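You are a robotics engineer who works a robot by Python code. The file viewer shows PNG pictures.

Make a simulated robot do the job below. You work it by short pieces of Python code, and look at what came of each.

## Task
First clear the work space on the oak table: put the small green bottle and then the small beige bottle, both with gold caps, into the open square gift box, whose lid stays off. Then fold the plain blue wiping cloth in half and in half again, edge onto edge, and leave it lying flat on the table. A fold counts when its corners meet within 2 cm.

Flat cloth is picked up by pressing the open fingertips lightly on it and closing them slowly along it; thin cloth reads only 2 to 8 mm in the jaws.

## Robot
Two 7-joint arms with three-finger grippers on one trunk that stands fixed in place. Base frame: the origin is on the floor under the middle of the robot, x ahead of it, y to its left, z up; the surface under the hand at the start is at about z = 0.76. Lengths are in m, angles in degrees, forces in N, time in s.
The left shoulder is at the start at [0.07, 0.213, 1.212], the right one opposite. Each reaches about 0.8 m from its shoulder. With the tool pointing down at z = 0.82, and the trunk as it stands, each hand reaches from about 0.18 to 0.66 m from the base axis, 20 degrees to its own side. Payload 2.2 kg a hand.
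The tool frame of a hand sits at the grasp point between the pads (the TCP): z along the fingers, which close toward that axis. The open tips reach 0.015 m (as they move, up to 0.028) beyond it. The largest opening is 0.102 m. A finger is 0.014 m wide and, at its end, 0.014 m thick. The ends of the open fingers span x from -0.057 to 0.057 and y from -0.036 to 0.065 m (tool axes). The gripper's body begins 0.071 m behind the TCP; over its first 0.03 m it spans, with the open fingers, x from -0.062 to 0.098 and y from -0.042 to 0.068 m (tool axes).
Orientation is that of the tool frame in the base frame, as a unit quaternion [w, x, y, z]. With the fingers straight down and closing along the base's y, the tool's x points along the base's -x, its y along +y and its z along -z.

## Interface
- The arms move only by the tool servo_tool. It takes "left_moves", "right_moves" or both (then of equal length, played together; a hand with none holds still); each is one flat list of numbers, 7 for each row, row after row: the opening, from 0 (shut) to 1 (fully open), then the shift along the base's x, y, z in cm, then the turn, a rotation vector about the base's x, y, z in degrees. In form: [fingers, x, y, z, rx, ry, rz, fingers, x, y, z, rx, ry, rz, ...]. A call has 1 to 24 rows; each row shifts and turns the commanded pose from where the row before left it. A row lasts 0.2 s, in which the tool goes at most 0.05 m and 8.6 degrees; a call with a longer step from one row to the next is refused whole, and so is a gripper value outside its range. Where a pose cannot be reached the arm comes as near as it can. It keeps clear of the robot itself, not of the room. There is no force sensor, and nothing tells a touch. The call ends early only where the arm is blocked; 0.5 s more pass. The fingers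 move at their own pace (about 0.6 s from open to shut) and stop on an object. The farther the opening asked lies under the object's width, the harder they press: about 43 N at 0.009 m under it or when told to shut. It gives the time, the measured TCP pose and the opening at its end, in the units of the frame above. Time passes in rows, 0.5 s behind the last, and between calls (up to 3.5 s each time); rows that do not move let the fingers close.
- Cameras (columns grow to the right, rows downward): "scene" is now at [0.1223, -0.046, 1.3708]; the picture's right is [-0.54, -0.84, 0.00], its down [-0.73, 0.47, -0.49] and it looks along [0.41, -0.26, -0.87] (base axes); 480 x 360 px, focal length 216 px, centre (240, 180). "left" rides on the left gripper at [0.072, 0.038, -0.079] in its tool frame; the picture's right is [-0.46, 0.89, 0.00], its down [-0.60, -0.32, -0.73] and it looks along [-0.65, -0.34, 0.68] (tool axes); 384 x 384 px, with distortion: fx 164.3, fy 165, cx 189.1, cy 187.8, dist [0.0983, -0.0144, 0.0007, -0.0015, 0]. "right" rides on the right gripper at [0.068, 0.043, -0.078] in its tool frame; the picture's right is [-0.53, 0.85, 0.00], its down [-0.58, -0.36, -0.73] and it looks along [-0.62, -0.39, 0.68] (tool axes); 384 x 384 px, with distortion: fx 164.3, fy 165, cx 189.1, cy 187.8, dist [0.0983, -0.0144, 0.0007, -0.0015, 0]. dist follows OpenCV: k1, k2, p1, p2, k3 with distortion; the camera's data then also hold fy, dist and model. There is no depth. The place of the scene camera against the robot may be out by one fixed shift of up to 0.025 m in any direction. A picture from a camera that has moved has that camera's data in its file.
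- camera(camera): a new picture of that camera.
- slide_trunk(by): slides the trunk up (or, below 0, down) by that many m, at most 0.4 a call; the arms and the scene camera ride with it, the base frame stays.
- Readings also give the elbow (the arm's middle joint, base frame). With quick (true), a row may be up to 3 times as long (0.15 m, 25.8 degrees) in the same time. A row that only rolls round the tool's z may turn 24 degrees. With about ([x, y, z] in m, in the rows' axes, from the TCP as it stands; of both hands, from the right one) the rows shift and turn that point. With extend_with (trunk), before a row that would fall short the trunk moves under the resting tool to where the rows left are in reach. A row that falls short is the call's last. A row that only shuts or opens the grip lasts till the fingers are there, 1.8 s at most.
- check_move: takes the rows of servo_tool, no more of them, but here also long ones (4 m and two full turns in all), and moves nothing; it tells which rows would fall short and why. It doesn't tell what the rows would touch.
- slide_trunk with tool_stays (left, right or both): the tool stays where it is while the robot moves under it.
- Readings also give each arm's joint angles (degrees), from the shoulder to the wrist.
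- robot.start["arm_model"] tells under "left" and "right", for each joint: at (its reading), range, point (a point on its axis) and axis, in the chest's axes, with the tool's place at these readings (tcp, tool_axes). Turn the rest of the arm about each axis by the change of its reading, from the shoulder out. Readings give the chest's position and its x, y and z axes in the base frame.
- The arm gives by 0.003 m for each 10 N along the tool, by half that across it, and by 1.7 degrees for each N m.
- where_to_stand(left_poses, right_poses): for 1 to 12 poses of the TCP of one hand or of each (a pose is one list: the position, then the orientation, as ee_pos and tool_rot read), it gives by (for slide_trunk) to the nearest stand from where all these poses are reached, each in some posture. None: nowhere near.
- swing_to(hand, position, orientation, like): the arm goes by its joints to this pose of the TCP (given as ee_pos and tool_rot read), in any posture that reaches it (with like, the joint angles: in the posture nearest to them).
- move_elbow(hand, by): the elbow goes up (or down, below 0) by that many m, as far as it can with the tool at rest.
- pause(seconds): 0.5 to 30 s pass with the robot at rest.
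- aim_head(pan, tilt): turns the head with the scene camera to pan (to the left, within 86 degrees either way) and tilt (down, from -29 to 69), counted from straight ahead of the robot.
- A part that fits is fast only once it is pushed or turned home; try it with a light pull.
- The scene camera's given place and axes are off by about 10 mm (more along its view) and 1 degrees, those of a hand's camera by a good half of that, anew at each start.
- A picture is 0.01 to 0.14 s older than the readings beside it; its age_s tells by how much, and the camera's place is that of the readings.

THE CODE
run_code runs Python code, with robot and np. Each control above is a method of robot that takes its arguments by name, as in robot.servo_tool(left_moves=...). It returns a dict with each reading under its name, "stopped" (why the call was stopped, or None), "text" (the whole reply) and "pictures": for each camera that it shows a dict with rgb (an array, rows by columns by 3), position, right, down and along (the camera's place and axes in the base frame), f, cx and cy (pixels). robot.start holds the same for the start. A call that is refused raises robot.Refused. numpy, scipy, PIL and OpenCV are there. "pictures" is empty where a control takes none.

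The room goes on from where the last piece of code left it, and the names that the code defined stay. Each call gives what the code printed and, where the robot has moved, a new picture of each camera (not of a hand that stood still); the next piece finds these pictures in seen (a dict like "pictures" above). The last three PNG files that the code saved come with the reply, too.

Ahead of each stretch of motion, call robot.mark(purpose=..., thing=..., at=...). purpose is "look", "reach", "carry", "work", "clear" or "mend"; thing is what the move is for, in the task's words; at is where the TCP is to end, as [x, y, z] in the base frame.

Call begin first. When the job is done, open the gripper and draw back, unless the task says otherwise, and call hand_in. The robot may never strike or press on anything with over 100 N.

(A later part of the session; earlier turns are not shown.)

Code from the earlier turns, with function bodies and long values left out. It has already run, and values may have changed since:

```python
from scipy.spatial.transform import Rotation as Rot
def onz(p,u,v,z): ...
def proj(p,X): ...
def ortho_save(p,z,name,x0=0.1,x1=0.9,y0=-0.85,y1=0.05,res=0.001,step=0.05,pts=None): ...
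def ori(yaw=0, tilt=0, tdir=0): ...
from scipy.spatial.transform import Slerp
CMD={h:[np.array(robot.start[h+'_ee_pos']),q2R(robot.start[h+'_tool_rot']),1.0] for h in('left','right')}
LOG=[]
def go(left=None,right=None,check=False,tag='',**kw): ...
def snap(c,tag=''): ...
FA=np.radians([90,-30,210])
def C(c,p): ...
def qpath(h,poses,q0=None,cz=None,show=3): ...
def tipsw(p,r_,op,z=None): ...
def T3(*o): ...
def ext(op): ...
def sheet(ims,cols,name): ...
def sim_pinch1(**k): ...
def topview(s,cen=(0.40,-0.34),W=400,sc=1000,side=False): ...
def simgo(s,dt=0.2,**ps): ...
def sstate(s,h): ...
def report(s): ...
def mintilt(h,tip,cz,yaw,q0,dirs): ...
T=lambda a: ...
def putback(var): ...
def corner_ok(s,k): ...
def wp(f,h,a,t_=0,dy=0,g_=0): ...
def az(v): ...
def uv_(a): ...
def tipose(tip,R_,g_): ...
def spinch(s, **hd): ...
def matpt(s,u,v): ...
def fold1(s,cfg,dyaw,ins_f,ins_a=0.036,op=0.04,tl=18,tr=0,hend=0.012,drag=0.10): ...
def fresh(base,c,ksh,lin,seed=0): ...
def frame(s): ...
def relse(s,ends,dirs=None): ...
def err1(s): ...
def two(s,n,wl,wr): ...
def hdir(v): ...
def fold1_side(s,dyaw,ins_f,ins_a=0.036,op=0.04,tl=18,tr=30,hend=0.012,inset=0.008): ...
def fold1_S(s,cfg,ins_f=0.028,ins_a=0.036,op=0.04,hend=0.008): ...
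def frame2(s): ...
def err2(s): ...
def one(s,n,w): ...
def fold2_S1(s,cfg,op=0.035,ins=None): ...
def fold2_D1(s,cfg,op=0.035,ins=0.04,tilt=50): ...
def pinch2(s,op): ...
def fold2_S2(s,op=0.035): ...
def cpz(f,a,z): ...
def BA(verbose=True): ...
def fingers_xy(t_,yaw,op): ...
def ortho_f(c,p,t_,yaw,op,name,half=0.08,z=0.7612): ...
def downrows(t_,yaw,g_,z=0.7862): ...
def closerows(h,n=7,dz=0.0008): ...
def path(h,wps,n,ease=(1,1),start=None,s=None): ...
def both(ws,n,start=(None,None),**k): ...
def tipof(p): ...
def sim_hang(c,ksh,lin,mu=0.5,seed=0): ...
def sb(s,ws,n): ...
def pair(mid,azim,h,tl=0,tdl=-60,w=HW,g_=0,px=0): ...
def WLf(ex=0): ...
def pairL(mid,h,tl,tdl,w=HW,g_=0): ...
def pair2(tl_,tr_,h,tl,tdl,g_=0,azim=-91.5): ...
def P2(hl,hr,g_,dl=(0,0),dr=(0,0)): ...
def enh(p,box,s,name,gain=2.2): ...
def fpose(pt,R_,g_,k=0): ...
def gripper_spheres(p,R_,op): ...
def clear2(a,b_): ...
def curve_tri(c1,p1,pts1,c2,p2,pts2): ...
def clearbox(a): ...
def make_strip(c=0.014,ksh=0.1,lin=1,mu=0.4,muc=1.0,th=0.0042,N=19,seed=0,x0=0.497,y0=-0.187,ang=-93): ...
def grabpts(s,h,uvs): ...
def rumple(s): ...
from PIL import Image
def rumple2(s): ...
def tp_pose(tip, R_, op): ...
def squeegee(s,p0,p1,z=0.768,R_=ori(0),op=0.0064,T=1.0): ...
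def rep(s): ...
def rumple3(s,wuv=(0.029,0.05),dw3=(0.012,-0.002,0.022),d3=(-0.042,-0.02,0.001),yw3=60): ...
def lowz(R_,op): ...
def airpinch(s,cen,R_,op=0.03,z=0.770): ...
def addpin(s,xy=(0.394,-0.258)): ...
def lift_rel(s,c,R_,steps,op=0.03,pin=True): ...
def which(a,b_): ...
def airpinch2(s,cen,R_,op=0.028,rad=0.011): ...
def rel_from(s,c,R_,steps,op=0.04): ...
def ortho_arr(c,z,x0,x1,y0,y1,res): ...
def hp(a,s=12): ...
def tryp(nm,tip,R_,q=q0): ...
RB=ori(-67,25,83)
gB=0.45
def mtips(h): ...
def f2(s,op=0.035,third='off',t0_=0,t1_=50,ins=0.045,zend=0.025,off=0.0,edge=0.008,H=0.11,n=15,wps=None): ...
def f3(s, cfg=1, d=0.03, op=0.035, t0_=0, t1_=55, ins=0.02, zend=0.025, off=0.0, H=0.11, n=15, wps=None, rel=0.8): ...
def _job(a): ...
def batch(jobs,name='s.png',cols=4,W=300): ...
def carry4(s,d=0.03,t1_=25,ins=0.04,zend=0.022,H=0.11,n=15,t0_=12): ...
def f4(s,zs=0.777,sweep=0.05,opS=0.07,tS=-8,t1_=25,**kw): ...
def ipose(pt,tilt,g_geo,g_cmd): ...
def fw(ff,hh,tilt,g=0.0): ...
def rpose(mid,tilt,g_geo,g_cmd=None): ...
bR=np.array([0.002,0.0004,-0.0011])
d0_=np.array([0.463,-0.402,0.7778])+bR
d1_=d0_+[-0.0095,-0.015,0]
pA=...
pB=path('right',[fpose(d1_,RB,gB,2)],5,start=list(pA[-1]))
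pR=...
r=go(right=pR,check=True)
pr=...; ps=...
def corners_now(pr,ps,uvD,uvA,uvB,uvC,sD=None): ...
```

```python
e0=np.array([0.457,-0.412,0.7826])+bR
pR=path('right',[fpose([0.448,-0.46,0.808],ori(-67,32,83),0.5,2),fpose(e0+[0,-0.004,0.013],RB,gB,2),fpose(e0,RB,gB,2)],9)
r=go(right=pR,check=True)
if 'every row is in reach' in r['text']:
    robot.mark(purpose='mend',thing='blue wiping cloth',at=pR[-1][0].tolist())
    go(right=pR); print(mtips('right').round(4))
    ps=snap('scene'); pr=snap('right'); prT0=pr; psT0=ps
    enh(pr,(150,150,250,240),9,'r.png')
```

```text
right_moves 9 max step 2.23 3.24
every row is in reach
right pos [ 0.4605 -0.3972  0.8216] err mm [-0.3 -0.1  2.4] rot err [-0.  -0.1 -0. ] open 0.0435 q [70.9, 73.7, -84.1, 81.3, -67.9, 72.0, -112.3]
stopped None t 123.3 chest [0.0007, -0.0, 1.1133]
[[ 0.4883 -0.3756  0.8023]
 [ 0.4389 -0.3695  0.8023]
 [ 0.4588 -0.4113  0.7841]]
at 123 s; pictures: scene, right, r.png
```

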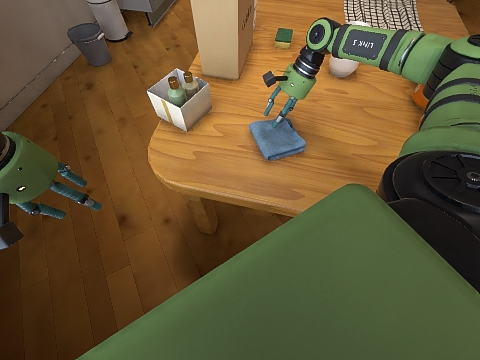

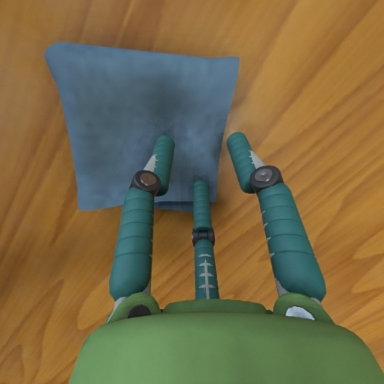

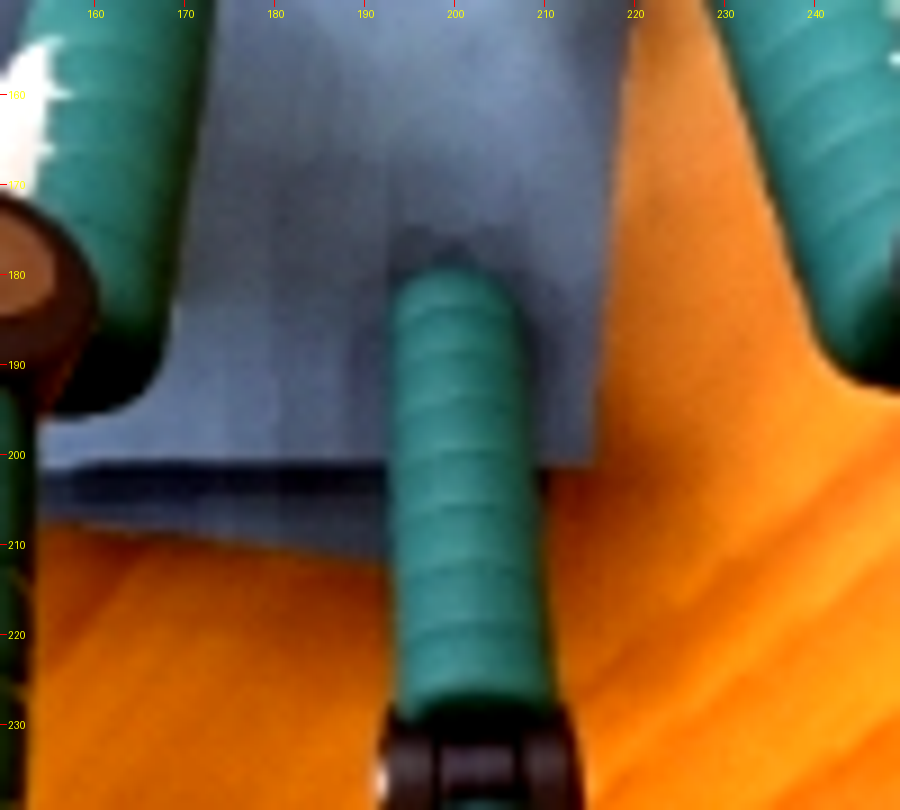

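```python
e1=e0+[0,0,-0.0027]; e2=e1+[-0.008,-0.009,0]
pR=[fpose(e1+[0,0,0.0006],RB,gB,2)]+path('right',[fpose(e2,RB,gB,2)],4,start=list(fpose(e1,RB,gB,2)))
robot.mark(purpose='mend',thing='blue wiping cloth',at=pR[-1][0].tolist())
go(right=pR); print(mtips('right').round(4))
ps=snap('scene'); pr=snap('right')
enh(pr,(150,150,250,240),9,'r.png')
sheet([ortho_save(C('right',p),0.78,None,0.32,0.52,-0.47,-0.28,0.00035,0.02) for p in (prT0,pr)],2,'l.png')
sheet([enh(p,(240,105,315,170),7,'s.png') or Image.open('s.png').copy() for p in (psT0,ps)],2,'s.png')
```

```text
right pos [ 0.4507 -0.4066  0.8186] err mm [-2.1 -0.5  2.1] rot err [ 0.1 -0.2  0. ] open 0.0435 q [70.0, 75.3, -84.0, 81.6, -67.3, 71.7, -114.0]
stopped None t 124.6 chest [0.0005, -0.0, 1.1133]
[[ 0.4785 -0.3849  0.7994]
 [ 0.429  -0.3789  0.7993]
 [ 0.4491 -0.4207  0.781 ]]
at 125 s; pictures: scene, right, r.png, l.png, s.png
```

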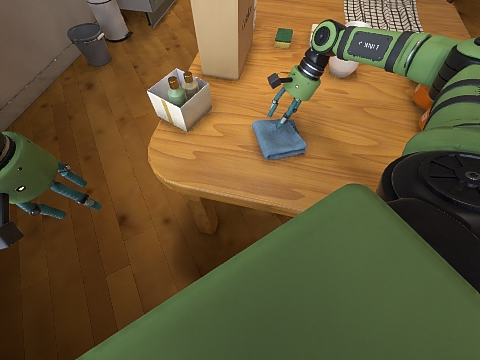

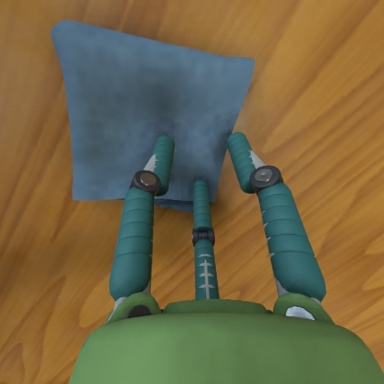

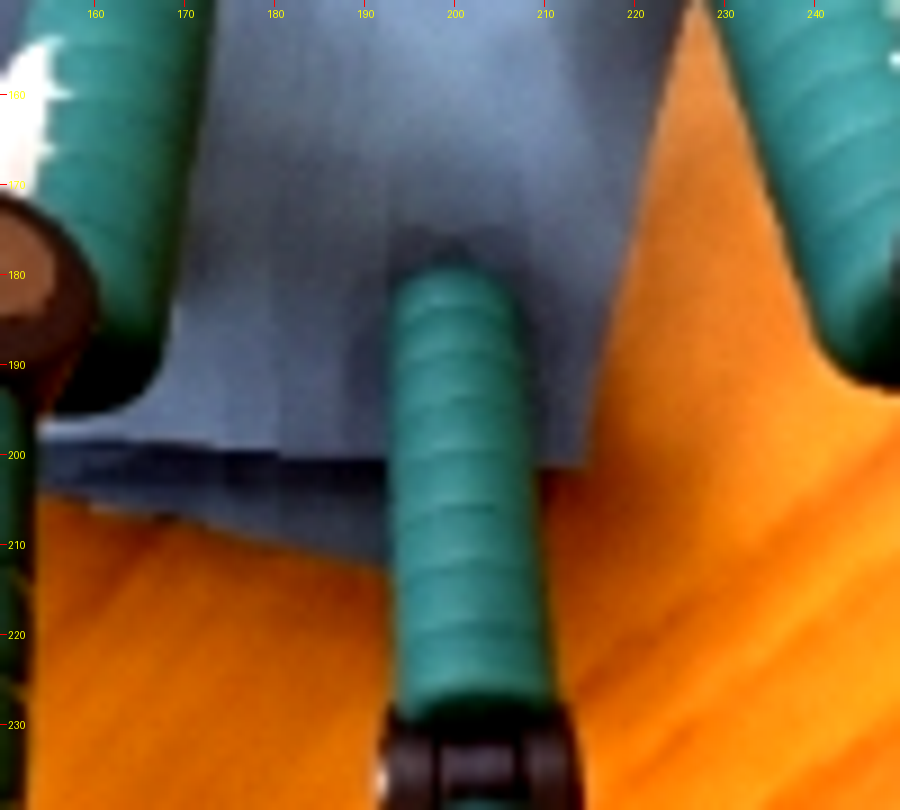

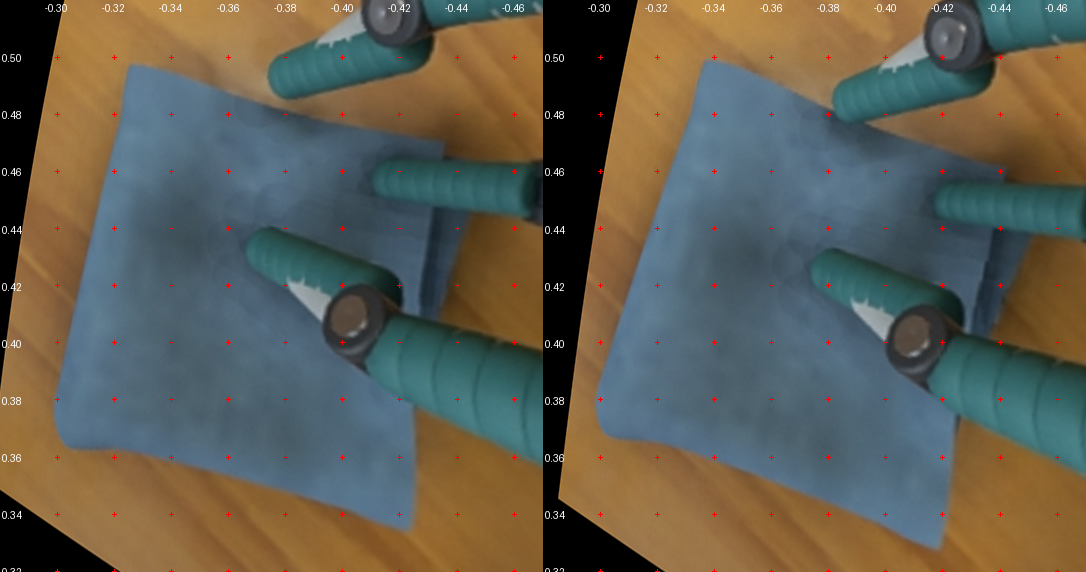

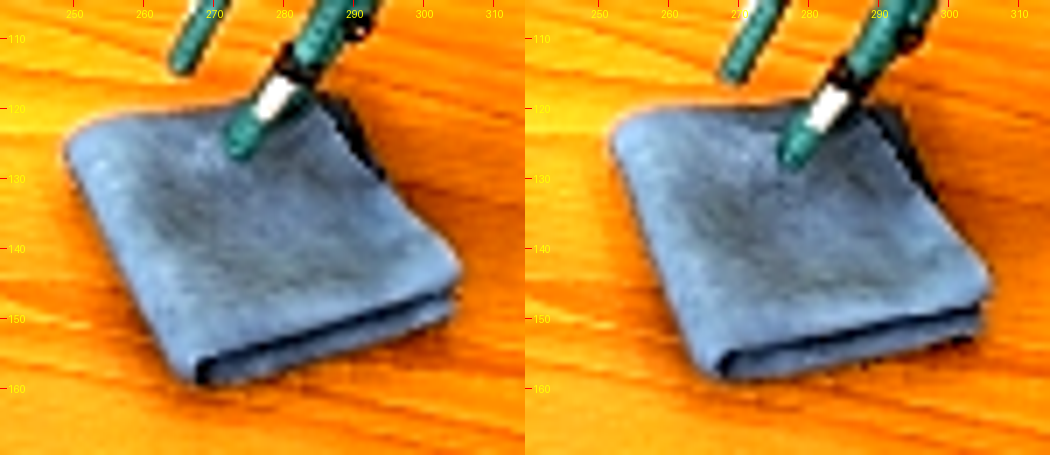

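```python
prT1=pr; psT1=ps
e3=e2+[-0.0115,0.0045,0.0005]
pR=path('right',[fpose(e3,RB,gB,2)],4)
robot.mark(purpose='mend',thing='blue wiping cloth',at=pR[-1][0].tolist())
go(right=pR); print(mtips('right').round(4))
ps=snap('scene'); pr=snap('right')
enh(pr,(150,150,250,240),9,'r.png')
sheet([ortho_save(C('right',p),0.78,None,0.31,0.51,-0.47,-0.28,0.00035,0.02) for p in (prT1,pr)],2,'l.png')
sheet([enh(p,(240,105,315,170),7,'s.png') or Image.open('s.png').copy() for p in (psT1,ps)],2,'s.png')
```

```text
right pos [ 0.441  -0.4021  0.8186] err mm [-0.3 -0.5  1.6] rot err [-0.2 -0.1  0.1] open 0.0435 q [69.5, 77.4, -84.1, 85.3, -67.7, 70.5, -112.6]
stopped None t 125.8 chest [0.0006, -0.0, 1.1133]
[[ 0.4687 -0.3805  0.7993]
 [ 0.4193 -0.3745  0.7992]
 [ 0.4394 -0.4163  0.7811]]
at 126 s; pictures: scene, right, r.png, l.png, s.png
```

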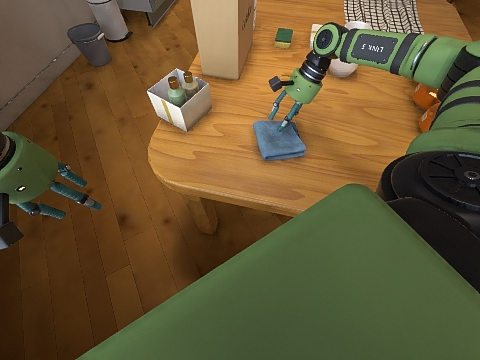

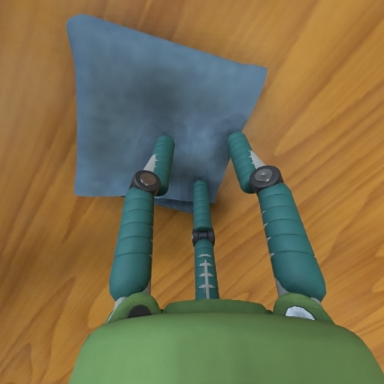

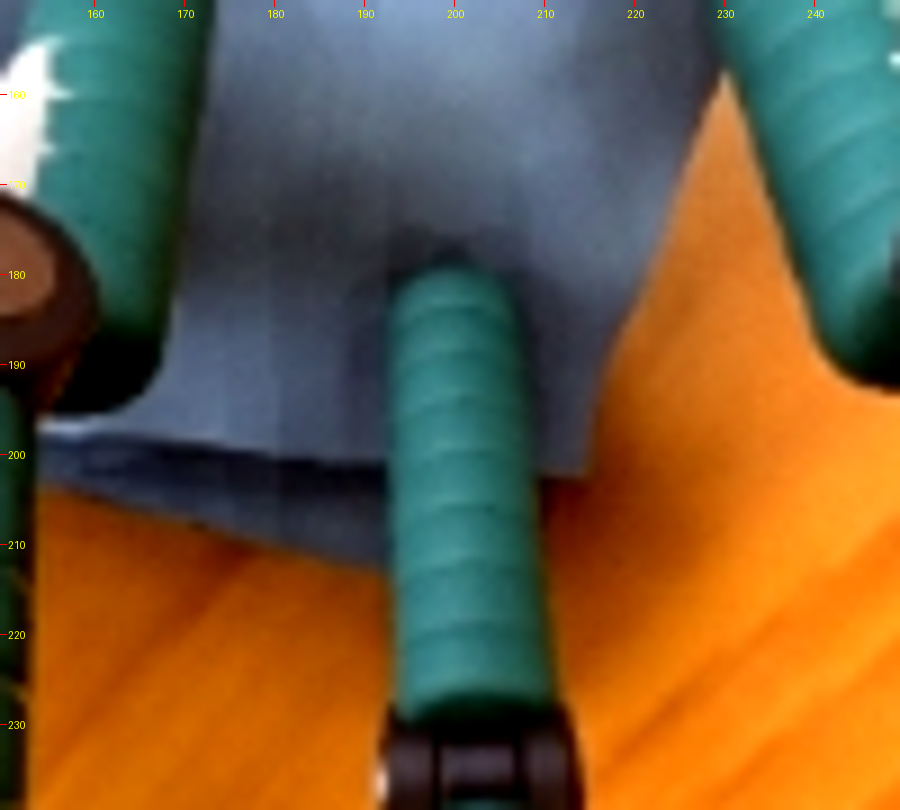

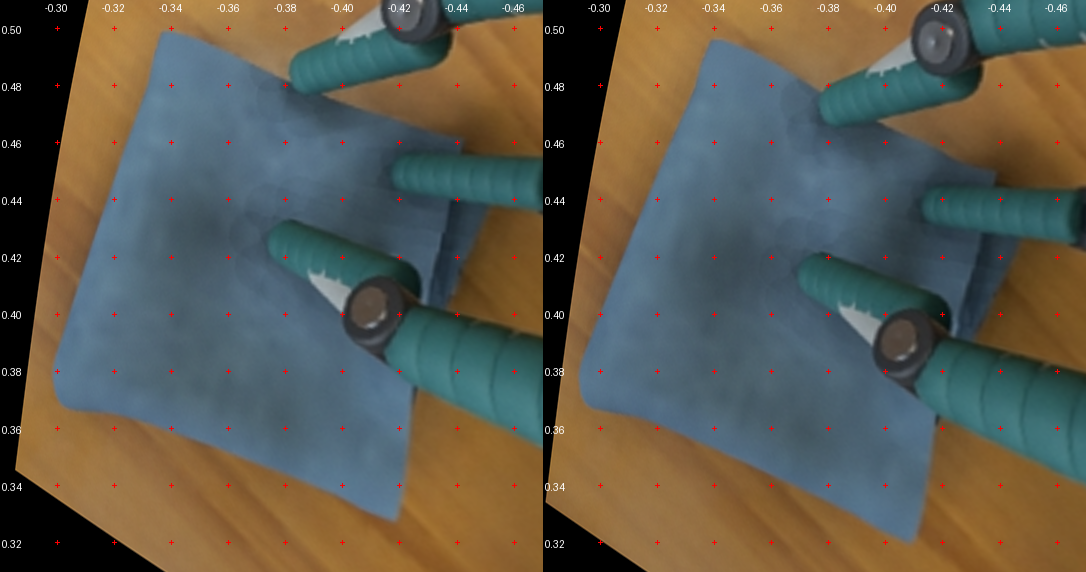

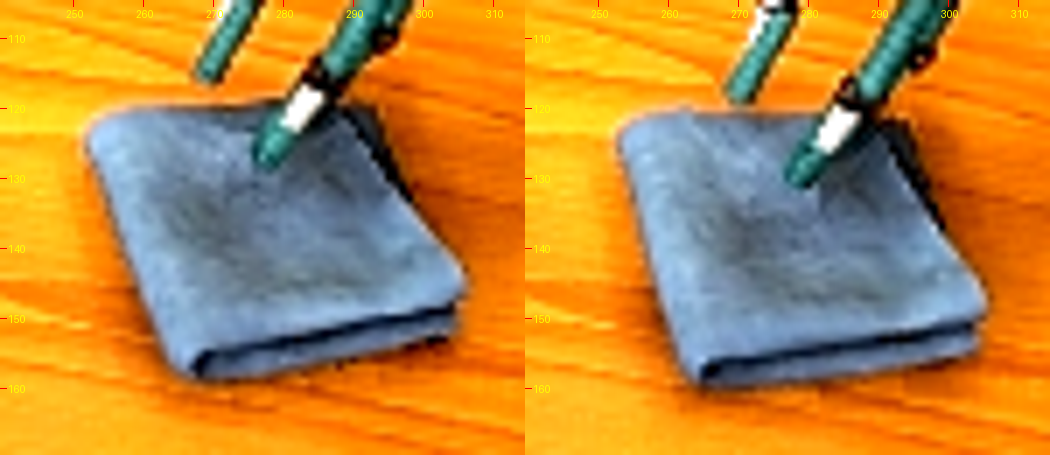

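```python
def pqpose(P,Q,pitch,g_cmd=None):
    # finger 0 at P, finger 1 at Q, third finger outside; pitch>0 lowers the third finger
    P=np.array(P,float); Q=np.array(Q,float); sp_=np.linalg.norm(P-Q); rho=sp_/np.sqrt(3); op=2*(rho-0.007)
    t=tipsw(np.zeros(3),Rot.identity(),op)
    a=(P-Q)/sp_; out=np.cross(a,[0,0,1.]); out/=np.linalg.norm(out); dn=np.cross(a,out); dn*=-np.sign(dn[2])
    o2=np.cos(np.radians(pitch))*out+np.sin(np.radians(pitch))*dn
    la=(t[0]-t[1])/np.linalg.norm(t[0]-t[1]); lo=t[2]-(t[0]+t[1])/2; lo/=np.linalg.norm(lo)
    R_=Rot.from_matrix(np.stack([a,o2,np.cross(a,o2)],1)@np.stack([la,lo,np.cross(la,lo)],1).T)
    return (P-R_.apply(t[0]),R_,(op+0.002)/0.102 if g_cmd is None else g_cmd)
P0=np.array([0.416,-0.440,0.7685]); Q0=np.array([0.369,-0.418,0.7795])
hv=pqpose(P0+[0,-0.004,0.028],Q0+[0,-0.004,0.028],16)
print(tipsw(hv[0],hv[1],hv[2]*0.102-0.002).round(4),hv[2],hv[1].apply([0,0,1]),np.degrees((hv[1]*CMD['right'][1].inv()).magnitude()))
c0_=CMD['right']
pR=path('right',[(c0_[0]+[0,0,0.016],c0_[1],c0_[2]),hv],7)
r=go(right=pR,check=True)
if 'every row is in reach' in r['text'] and hv[1].apply([0,0,1])[2]<-0.9:
    robot.mark(purpose='mend',thing='blue wiping cloth',at=pR[-1][0].tolist())
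    go(right=pR); print(mtips('right').round(4))
    ps=snap('scene'); pr=snap('right')
    enh(pr,(100,80,320,230),4,'r.png'); enh(ps,(235,100,330,180),9,'s.png'); ortho_save(C('right',pr),0.778,'l.png',0.30,0.50,-0.48,-0.30,0.0002,0.01)
```

```text
[[ 0.416  -0.444   0.7965]
 [ 0.369  -0.422   0.8075]
 [ 0.3714 -0.4719  0.7896]] 0.48287815023974734 [-0.0637  0.3341 -0.9404] 22.695800604866943
right_moves 7 max step 2.28 5.09
every row is in reach
right pos [ 0.3855 -0.4555  0.8255] err mm [-1.7 -0.2  1.3] rot err [ 0.1 -0.2  0. ] open 0.0477 q [70.2, 83.9, -84.4, 86.2, -71.0, 79.3, -95.2]
stopped None t 127.8 chest [0.0006, -0.0, 1.1133]
[[ 0.4146 -0.4441  0.7979]
 [ 0.3672 -0.422   0.8088]
 [ 0.3697 -0.4722  0.7908]]
at 128 s; pictures: scene, right, r.png, s.png, l.png
```

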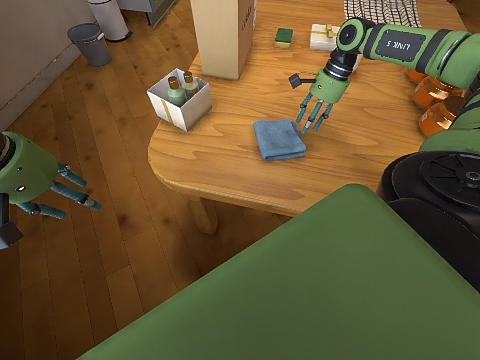

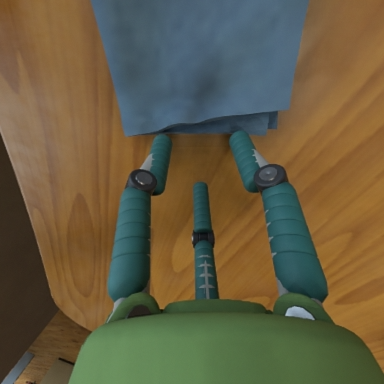

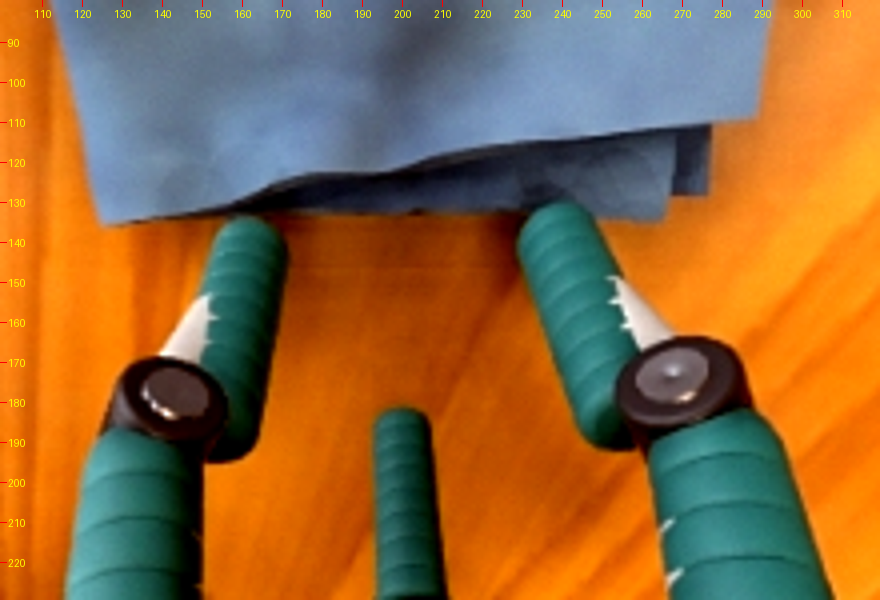

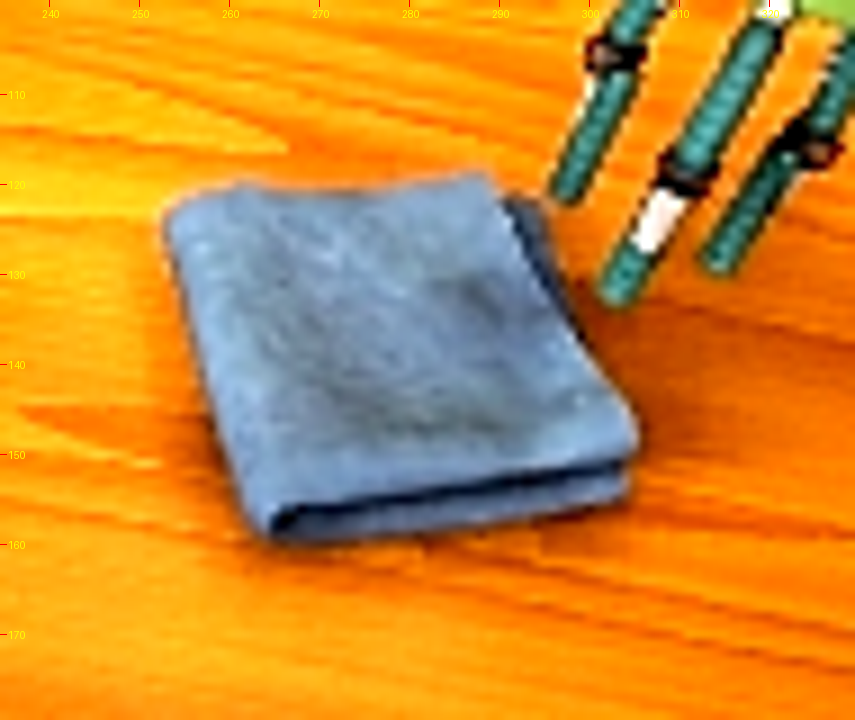

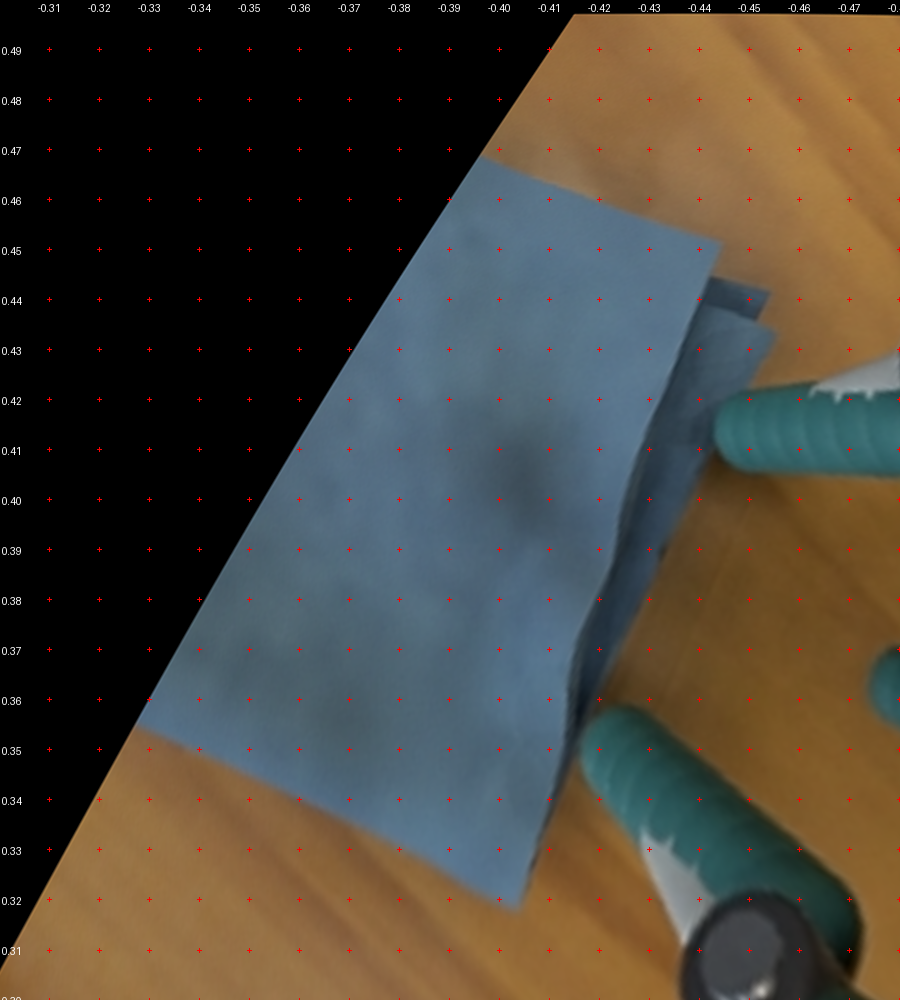

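```python
cr=C('right',pr); print(cr['position'])
Dn=onz(cr,289,109,0.7815); An=onz(cr,265.5,134.5,0.7737); Bn=onz(cr,276.7,128,0.769)
print('D',Dn.round(4),T3(('right',pr,289,109),('scene',ps,288.3,118.7)),'A',An.round(4),'B',Bn.round(4),'AD',np.linalg.norm((Dn-An)[:2]))
print('D edge',[onz(cr,u,v,z).round(4).tolist() for u,v,z in[(270,110.7,0.782),(250,113,0.782),(230,115.3,0.783),(210,119,0.784),(195,122,0.784),(178,123,0.789),(160,129.5,0.787),(145,132.3,0.788),(125,136,0.788)]])
print('A edge',[onz(cr,u,v,z).round(4).tolist() for u,v,z in[(250,134,0.774),(228,132.3,0.775),(205,132.3,0.775),(180,132.5,0.776)]])
print('E',T3(('right',pr,125,136),('scene',ps,305.5,148.5)))
```

```text
[ 0.4234 -0.4125  0.9252]
D [ 0.4509 -0.4437  0.7815] (array([ 0.4517, -0.4445,  0.7777]), [0.0001, 0.0001]) A [ 0.4339 -0.4563  0.7737] B [ 0.443  -0.4563  0.769 ] AD 0.02114539039926355
D edge [[0.44, -0.439, 0.782], [0.4277, -0.4342, 0.782], [0.4144, -0.429, 0.783], [0.3998, -0.4244, 0.784], [0.388, -0.4211, 0.784], [0.3763, -0.4155, 0.789], [0.3586, -0.4132, 0.787], [0.3452, -0.4094, 0.788], [0.3254, -0.4042, 0.788]]
A edge [[0.4234, -0.4507, 0.774], [0.408, -0.4415, 0.775], [0.3901, -0.433, 0.775], [0.3696, -0.4235, 0.776]]
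E (array([ 0.3271, -0.4045,  0.7905]), [0.0002, 0.0002])
at 128 s; pictures: none, as the robot has not moved
```

```python
bQ=np.array([0.0012,0,-0.0015])
P0=np.array([0.4155,-0.4398,0.7685]); Q0=np.array([0.368,-0.4098,0.7805])
lo=pqpose(P0+bQ,Q0+bQ,5); up_=pqpose(P0+bQ+[0,0,0.016],Q0+bQ+[0,0,0.016],6)
print(tipsw(lo[0],lo[1],lo[2]*0.102-0.002).round(4),lo[2])
pR=path('right',[up_,lo],6)
r=go(right=pR,check=True)
if 'every row is in reach' in r['text']:
    robot.mark(purpose='mend',thing='blue wiping cloth',at=pR[-1][0].tolist())
    go(right=pR); print(mtips('right').round(4))
    ps=snap('scene'); pr=snap('right'); prQ0=pr; psQ0=ps
    enh(pr,(100,80,330,210),4,'r.png'); enh(ps,(235,100,330,180),9,'s.png'); ortho_save(C('right',pr),0.778,'l.png',0.30,0.50,-0.48,-0.30,0.0002,0.01)
```

```text
[[ 0.4167 -0.4398  0.767 ]
 [ 0.3692 -0.4098  0.779 ]
 [ 0.3657 -0.4662  0.7688]] 0.5326961603339307
right_moves 6 max step 0.88 3.44
every row is in reach
right pos [ 0.387  -0.4451  0.801 ] err mm [-0.5 -1.3  2.1] rot err [-0.1  0.1  0. ] open 0.0518 q [69.5, 79.9, -85.7, 90.3, -81.7, 79.9, -79.2]
stopped None t 129.4 chest [0.0004, 0.0003, 1.1133]
[[ 0.4159 -0.4411  0.7691]
 [ 0.3688 -0.4114  0.781 ]
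 [ 0.3654 -0.4674  0.771 ]]
at 129 s; pictures: scene, right, r.png, s.png, l.png
```

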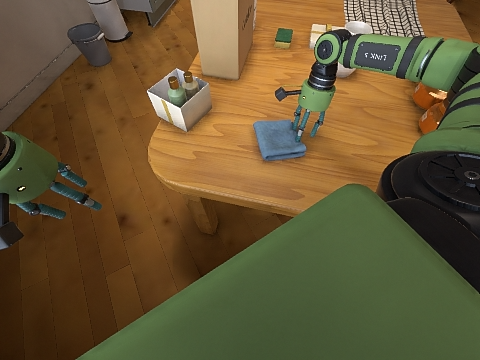

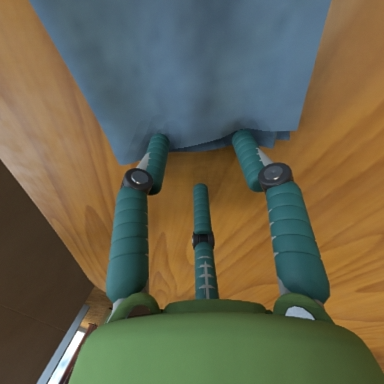

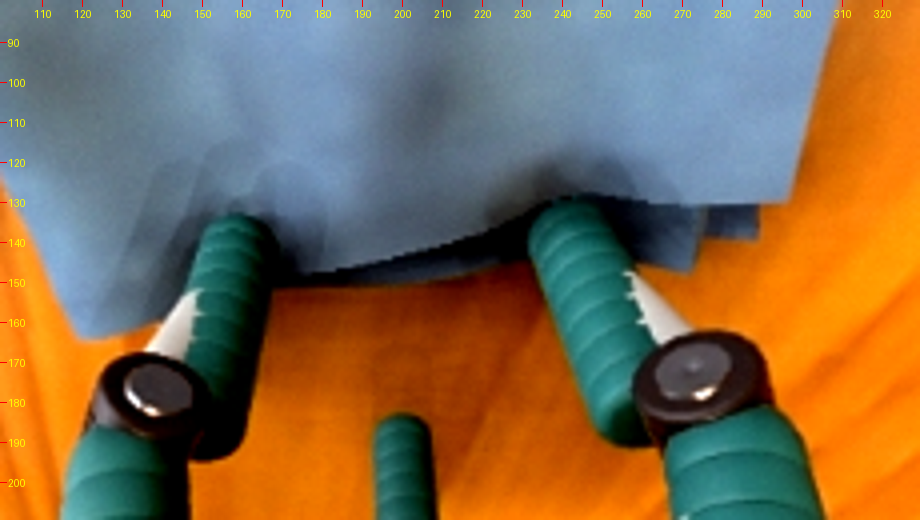

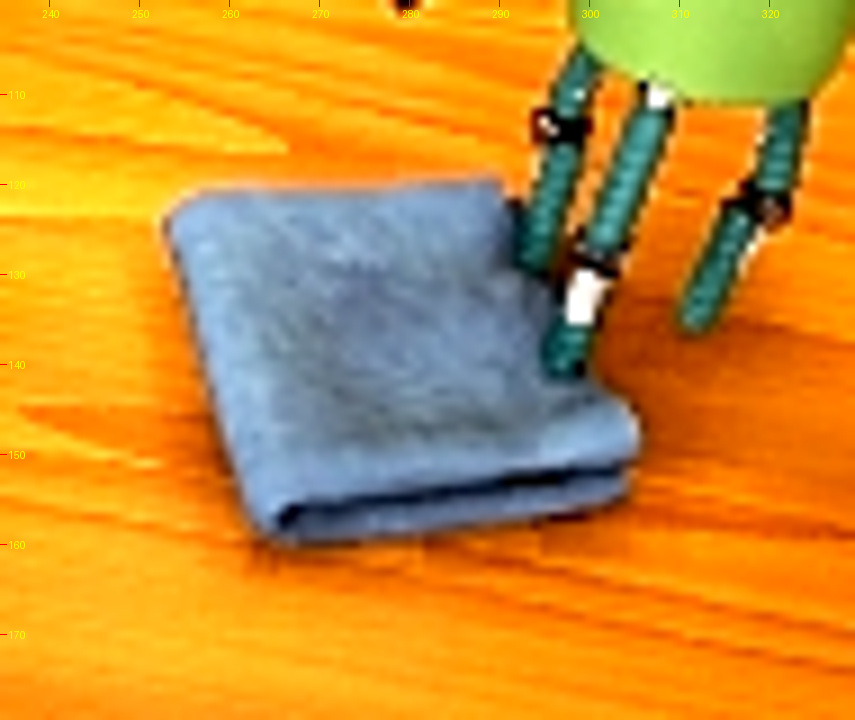

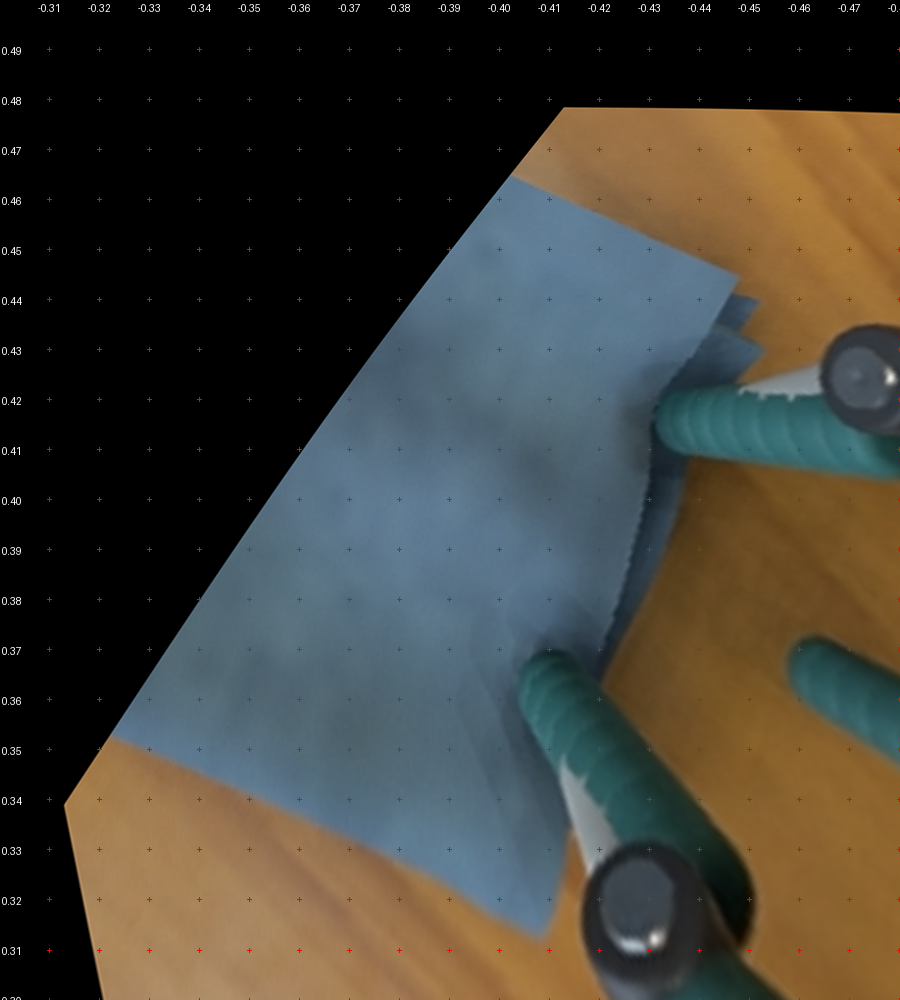

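```python
dQ=np.array([-0.0155,0.0038,-0.0005]); fr=[0.0,0.25,0.5,0.75,1.0,1.0]
pp=[pqpose(P0+bQ,Q0+bQ+dQ*f,5) for f in fr]
pR=[(pp[i+1][0],pp[i+1][1],pp[i][2]) for i in range(5)]
print([round(p[2],3) for p in pR])
robot.mark(purpose='mend',thing='blue wiping cloth',at=pR[-1][0].tolist())
go(right=pR); print(mtips('right').round(4))
ps=snap('scene'); pr=snap('right')
enh(pr,(100,80,330,210),4,'r.png'); enh(ps,(235,100,330,180),9,'s.png'); ortho_save(C('right',pr),0.778,'l.png',0.30,0.50,-0.48,-0.30,0.0002,0.01)
```

```text
[np.float64(0.533), np.float64(0.575), np.float64(0.617), np.float64(0.659), np.float64(0.702)]
right pos [ 0.3774 -0.4456  0.8002] err mm [-0.3 -0.4  2.8] rot err [-0.1 -0.1  0.1] open 0.0697 q [68.7, 83.0, -85.9, 95.3, -84.3, 77.0, -81.2]
stopped None t 130.6 chest [0.0004, 0.0001, 1.1132]
[[ 0.4165 -0.4402  0.7698]
 [ 0.3533 -0.4064  0.7811]
 [ 0.3546 -0.4781  0.7701]]
at 131 s; pictures: scene, right, r.png, s.png, l.png
```

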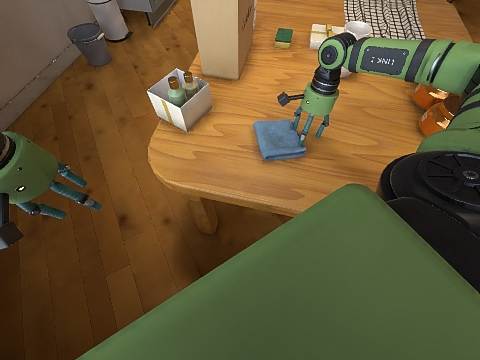

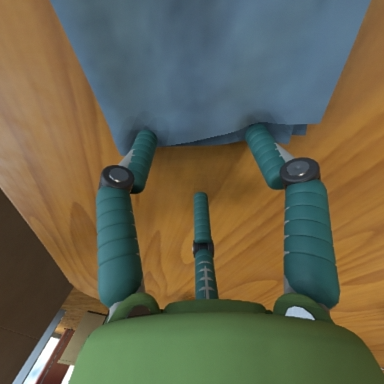

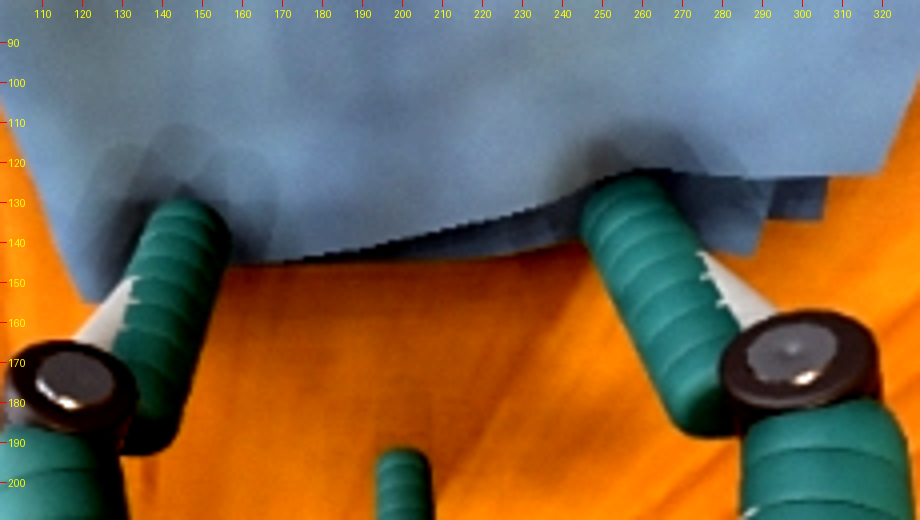

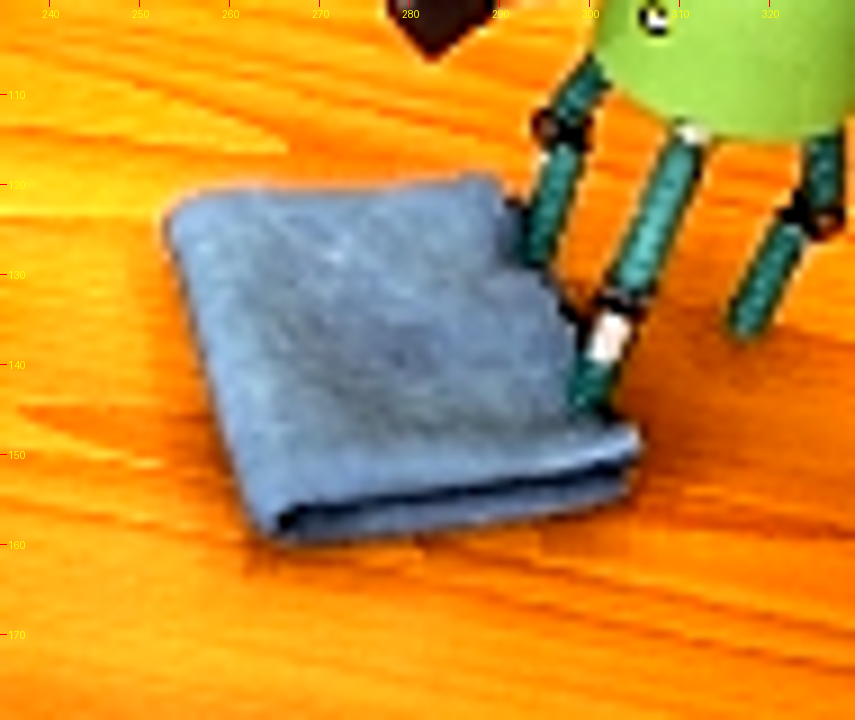

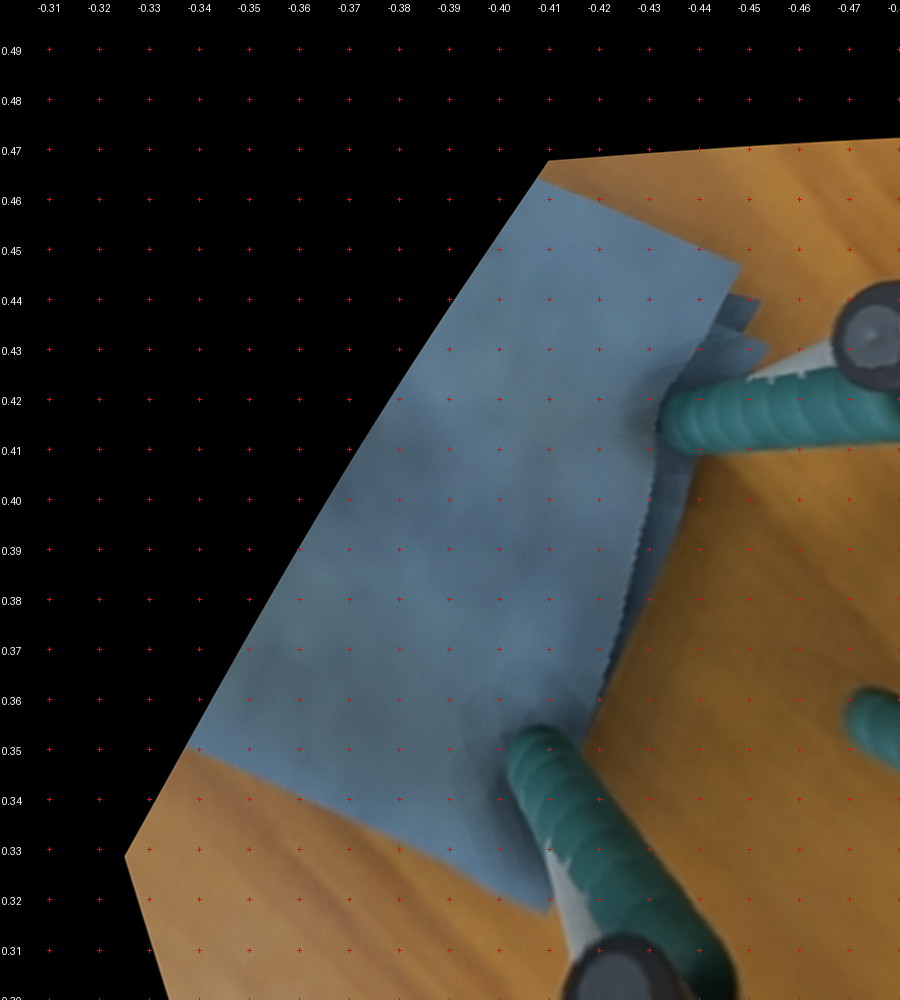

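```python
enh(pr,(225,100,325,160),10,'r.png',gain=3); enh(pr,(105,105,205,165),10,'l.png',gain=3); enh(ps,(278,112,312,158),20,'s.png')
cr=C('right',pr); print(cr['position']); t=mtips('right')
for k in range(3): print(np.round(proj(cr,t[k]),1))
print('D',T3(('right',pr,320,123),('scene',ps,289,119)))
for z in (0.772,0.776,0.782): print(z,onz(cr,260,121.5,z).round(4),onz(cr,288,143,z-0.004).round(4))
```

```text
[ 0.4183 -0.3858  0.8862]
[[255.9 130.4]]
[[150.2 135.4]]
[[201.4 193.4]]
D (array([ 0.4467, -0.4445,  0.7816]), [0.0017, 0.0017])
0.772 [ 0.4202 -0.4348  0.772 ] [ 0.4322 -0.4596  0.768 ]
0.776 [ 0.4201 -0.433   0.776 ] [ 0.4317 -0.4571  0.772 ]
0.782 [ 0.42   -0.4305  0.782 ] [ 0.431  -0.4534  0.778 ]
at 131 s; pictures: r.png, l.png, s.png
```

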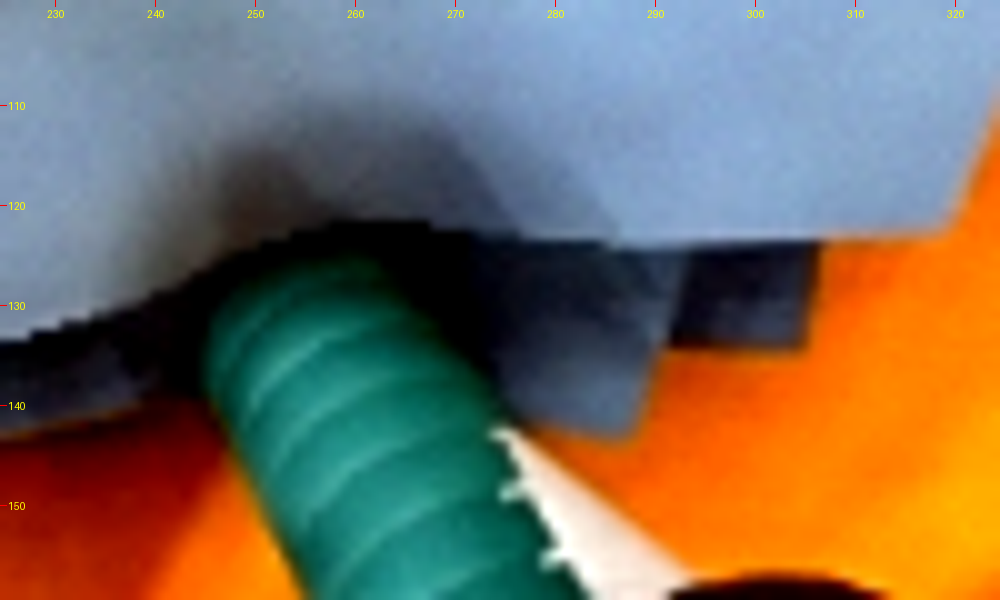

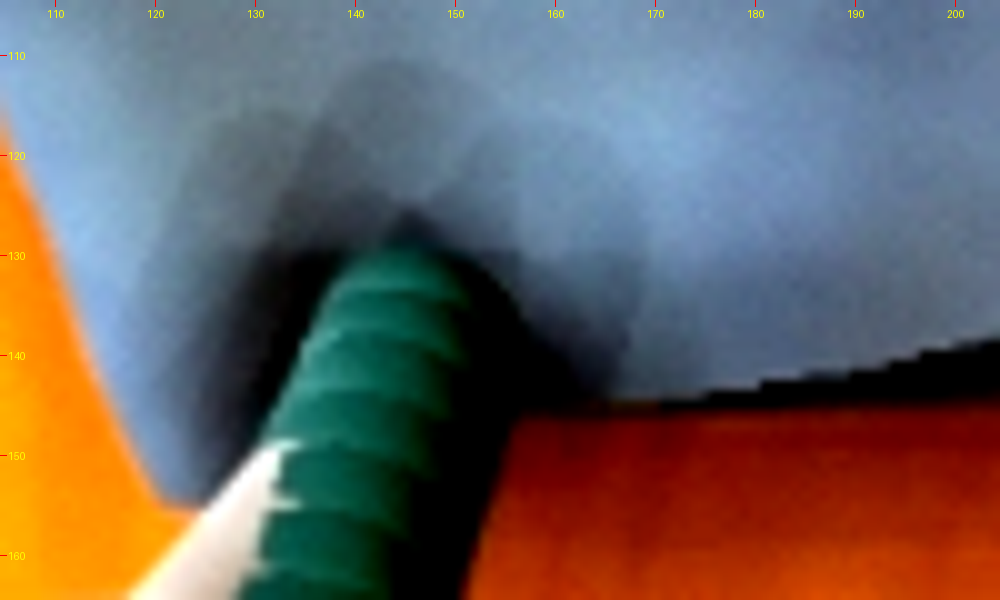

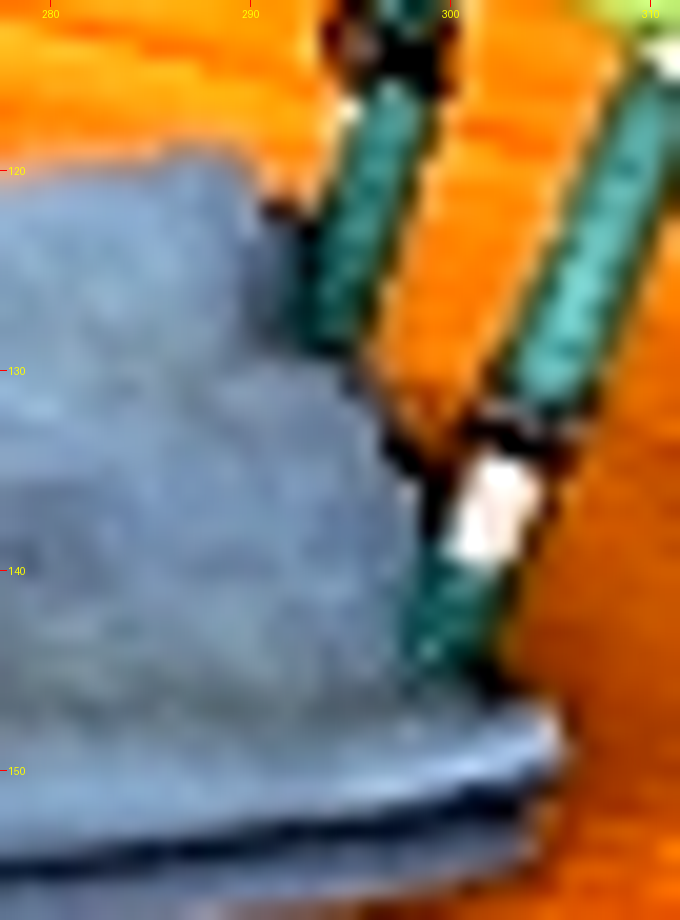

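```python
seen_=set()
for i,(c,p,r,tag) in enumerate(LOG):
    if c!='right': continue
    op=r['right_opening']; key=round(op,3)
    if op<0.03 or key in seen_: continue
    Rr_=Rot.from_quat(np.roll(r['right_tool_rot'],-1)); cc=C('right',p); rho=op/2+0.007
    f=lambda e: np.array(proj(cc,np.array(r['right_ee_pos'])+Rr_.apply([rho*np.cos(FA[2]),rho*np.sin(FA[2]),e]))).ravel()
    u0,v0=f(0.028); col=p['rgb'][:,int(round(u0))-1:int(round(u0))+2].astype(float).mean(1)
    teal=(col[:,1]-col[:,0])/(col.sum(1)+1); br=(col[:,2]-col[:,1])/(col.sum(1)+1)
    if (teal[int(v0)-12:int(v0)-7]>-0.03).any(): continue   # needs wood behind the tip
    seen_.add(key); lo_=teal[int(v0)-10]; hi_=teal[int(v0)+14]; mid=(lo_+hi_)/2
    vv=next(v for v in range(int(v0)-10,int(v0)+16) if teal[v]>mid); ve=vv-(teal[vv]-mid)/(teal[vv]-teal[vv-1])
    dv=(f(0.027)[1]-v0)
    print(i,op,'model v',round(v0,1),'seen',round(ve,1),'ext+const',round(0.028-(ve-v0)/dv*0.001,4),'old',round(ext(op),4))
```

```text
1 0.0997 model v 200.5 seen 209.3 ext+const 0.0162 old 0.0162
9 0.0595 model v 188.6 seen 186.7 ext+const 0.0305 old 0.028
10 0.063 model v 188.7 seen 188.7 ext+const 0.0279 old 0.0279
18 0.0506 model v 183.9 seen 182.3 ext+const 0.0301 old 0.028
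34 0.0405 model v 181.8 seen 178.5 ext+const 0.0322 old 0.028
122 0.0348 model v 180.0 seen 175.6 ext+const 0.0337 old 0.028
124 0.0493 model v 185.2 seen 182.1 ext+const 0.0321 old 0.028
136 0.0477 model v 184.6 seen 181.5 ext+const 0.0321 old 0.028
138 0.0518 model v 186.5 seen 183.8 ext+const 0.0316 old 0.028
140 0.0697 model v 192.6 seen 191.7 ext+const 0.0291 old 0.0269
at 131 s; pictures: none, as the robot has not moved
```

```python
def ext(op): return 0.028+float(np.interp(op,[0.0,0.035,0.044,0.052,0.06,0.07,0.081,0.1],[0.0011,0.0011,0,-0.001,-0.0022,-0.0038,-0.0068,-0.015]))
bQ=np.array([0.0008,0.0005,-0.0016])
P0=np.array([0.4224,-0.4488,0.7690]); Q0=np.array([0.376,-0.4140,0.7792])
lo=pqpose(P0+bQ,Q0+bQ,5); up_=pqpose(P0+bQ+[0,0,0.018],Q0+bQ+[0,0,0.018],5)
c0_=CMD['right']
pR=[(c0_[0]+[0,0,0.005],c0_[1],c0_[2]),(c0_[0]+[0,0,0.014],c0_[1],c0_[2]),((c0_[0]+[0,0,0.022]+up_[0])/2,Slerp([0,1],Rot.concatenate([c0_[1],up_[1]]))(0.5),c0_[2]),
    (up_[0],up_[1],up_[2]),(lo[0]+[0,0,0.012],lo[1],lo[2]),(lo[0]+[0,0,0.005],lo[1],lo[2]),lo]
print(tipsw(lo[0],lo[1],lo[2]*0.102-0.002).round(4),lo[2])
r=go(right=pR,check=True)
if 'every row is in reach' in r['text']:
    robot.mark(purpose='mend',thing='blue wiping cloth',at=pR[-1][0].tolist())
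    go(right=pR); print(mtips('right').round(4))
    ps=snap('scene'); pr=snap('right'); prQ0=pr; psQ0=ps
    enh(pr,(100,80,330,210),4,'r.png'); enh(ps,(235,100,330,180),9,'s.png'); ortho_save(C('right',pr),0.778,'l.png',0.30,0.50,-0.48,-0.30,0.0002,0.01)
```

```text
[[ 0.4232 -0.4483  0.7674]
 [ 0.3768 -0.4135  0.7776]
 [ 0.3689 -0.4711  0.7681]] 0.5490234525071762
right_moves 7 max step 0.94 4.35
every row is in reach
right pos [ 0.39   -0.4498  0.7987] err mm [-1.9 -0.9  1.5] rot err [ 0.1 -0.1  0. ] open 0.0544 q [68.2, 81.0, -84.6, 91.1, -82.8, 77.2, -75.0]
stopped None t 132.4 chest [0.0005, 0.0001, 1.1133]
[[ 0.4215 -0.4491  0.7689]
 [ 0.3748 -0.4142  0.7792]
 [ 0.3669 -0.4721  0.7696]]
at 132 s; pictures: scene, right, r.png, s.png, l.png
```

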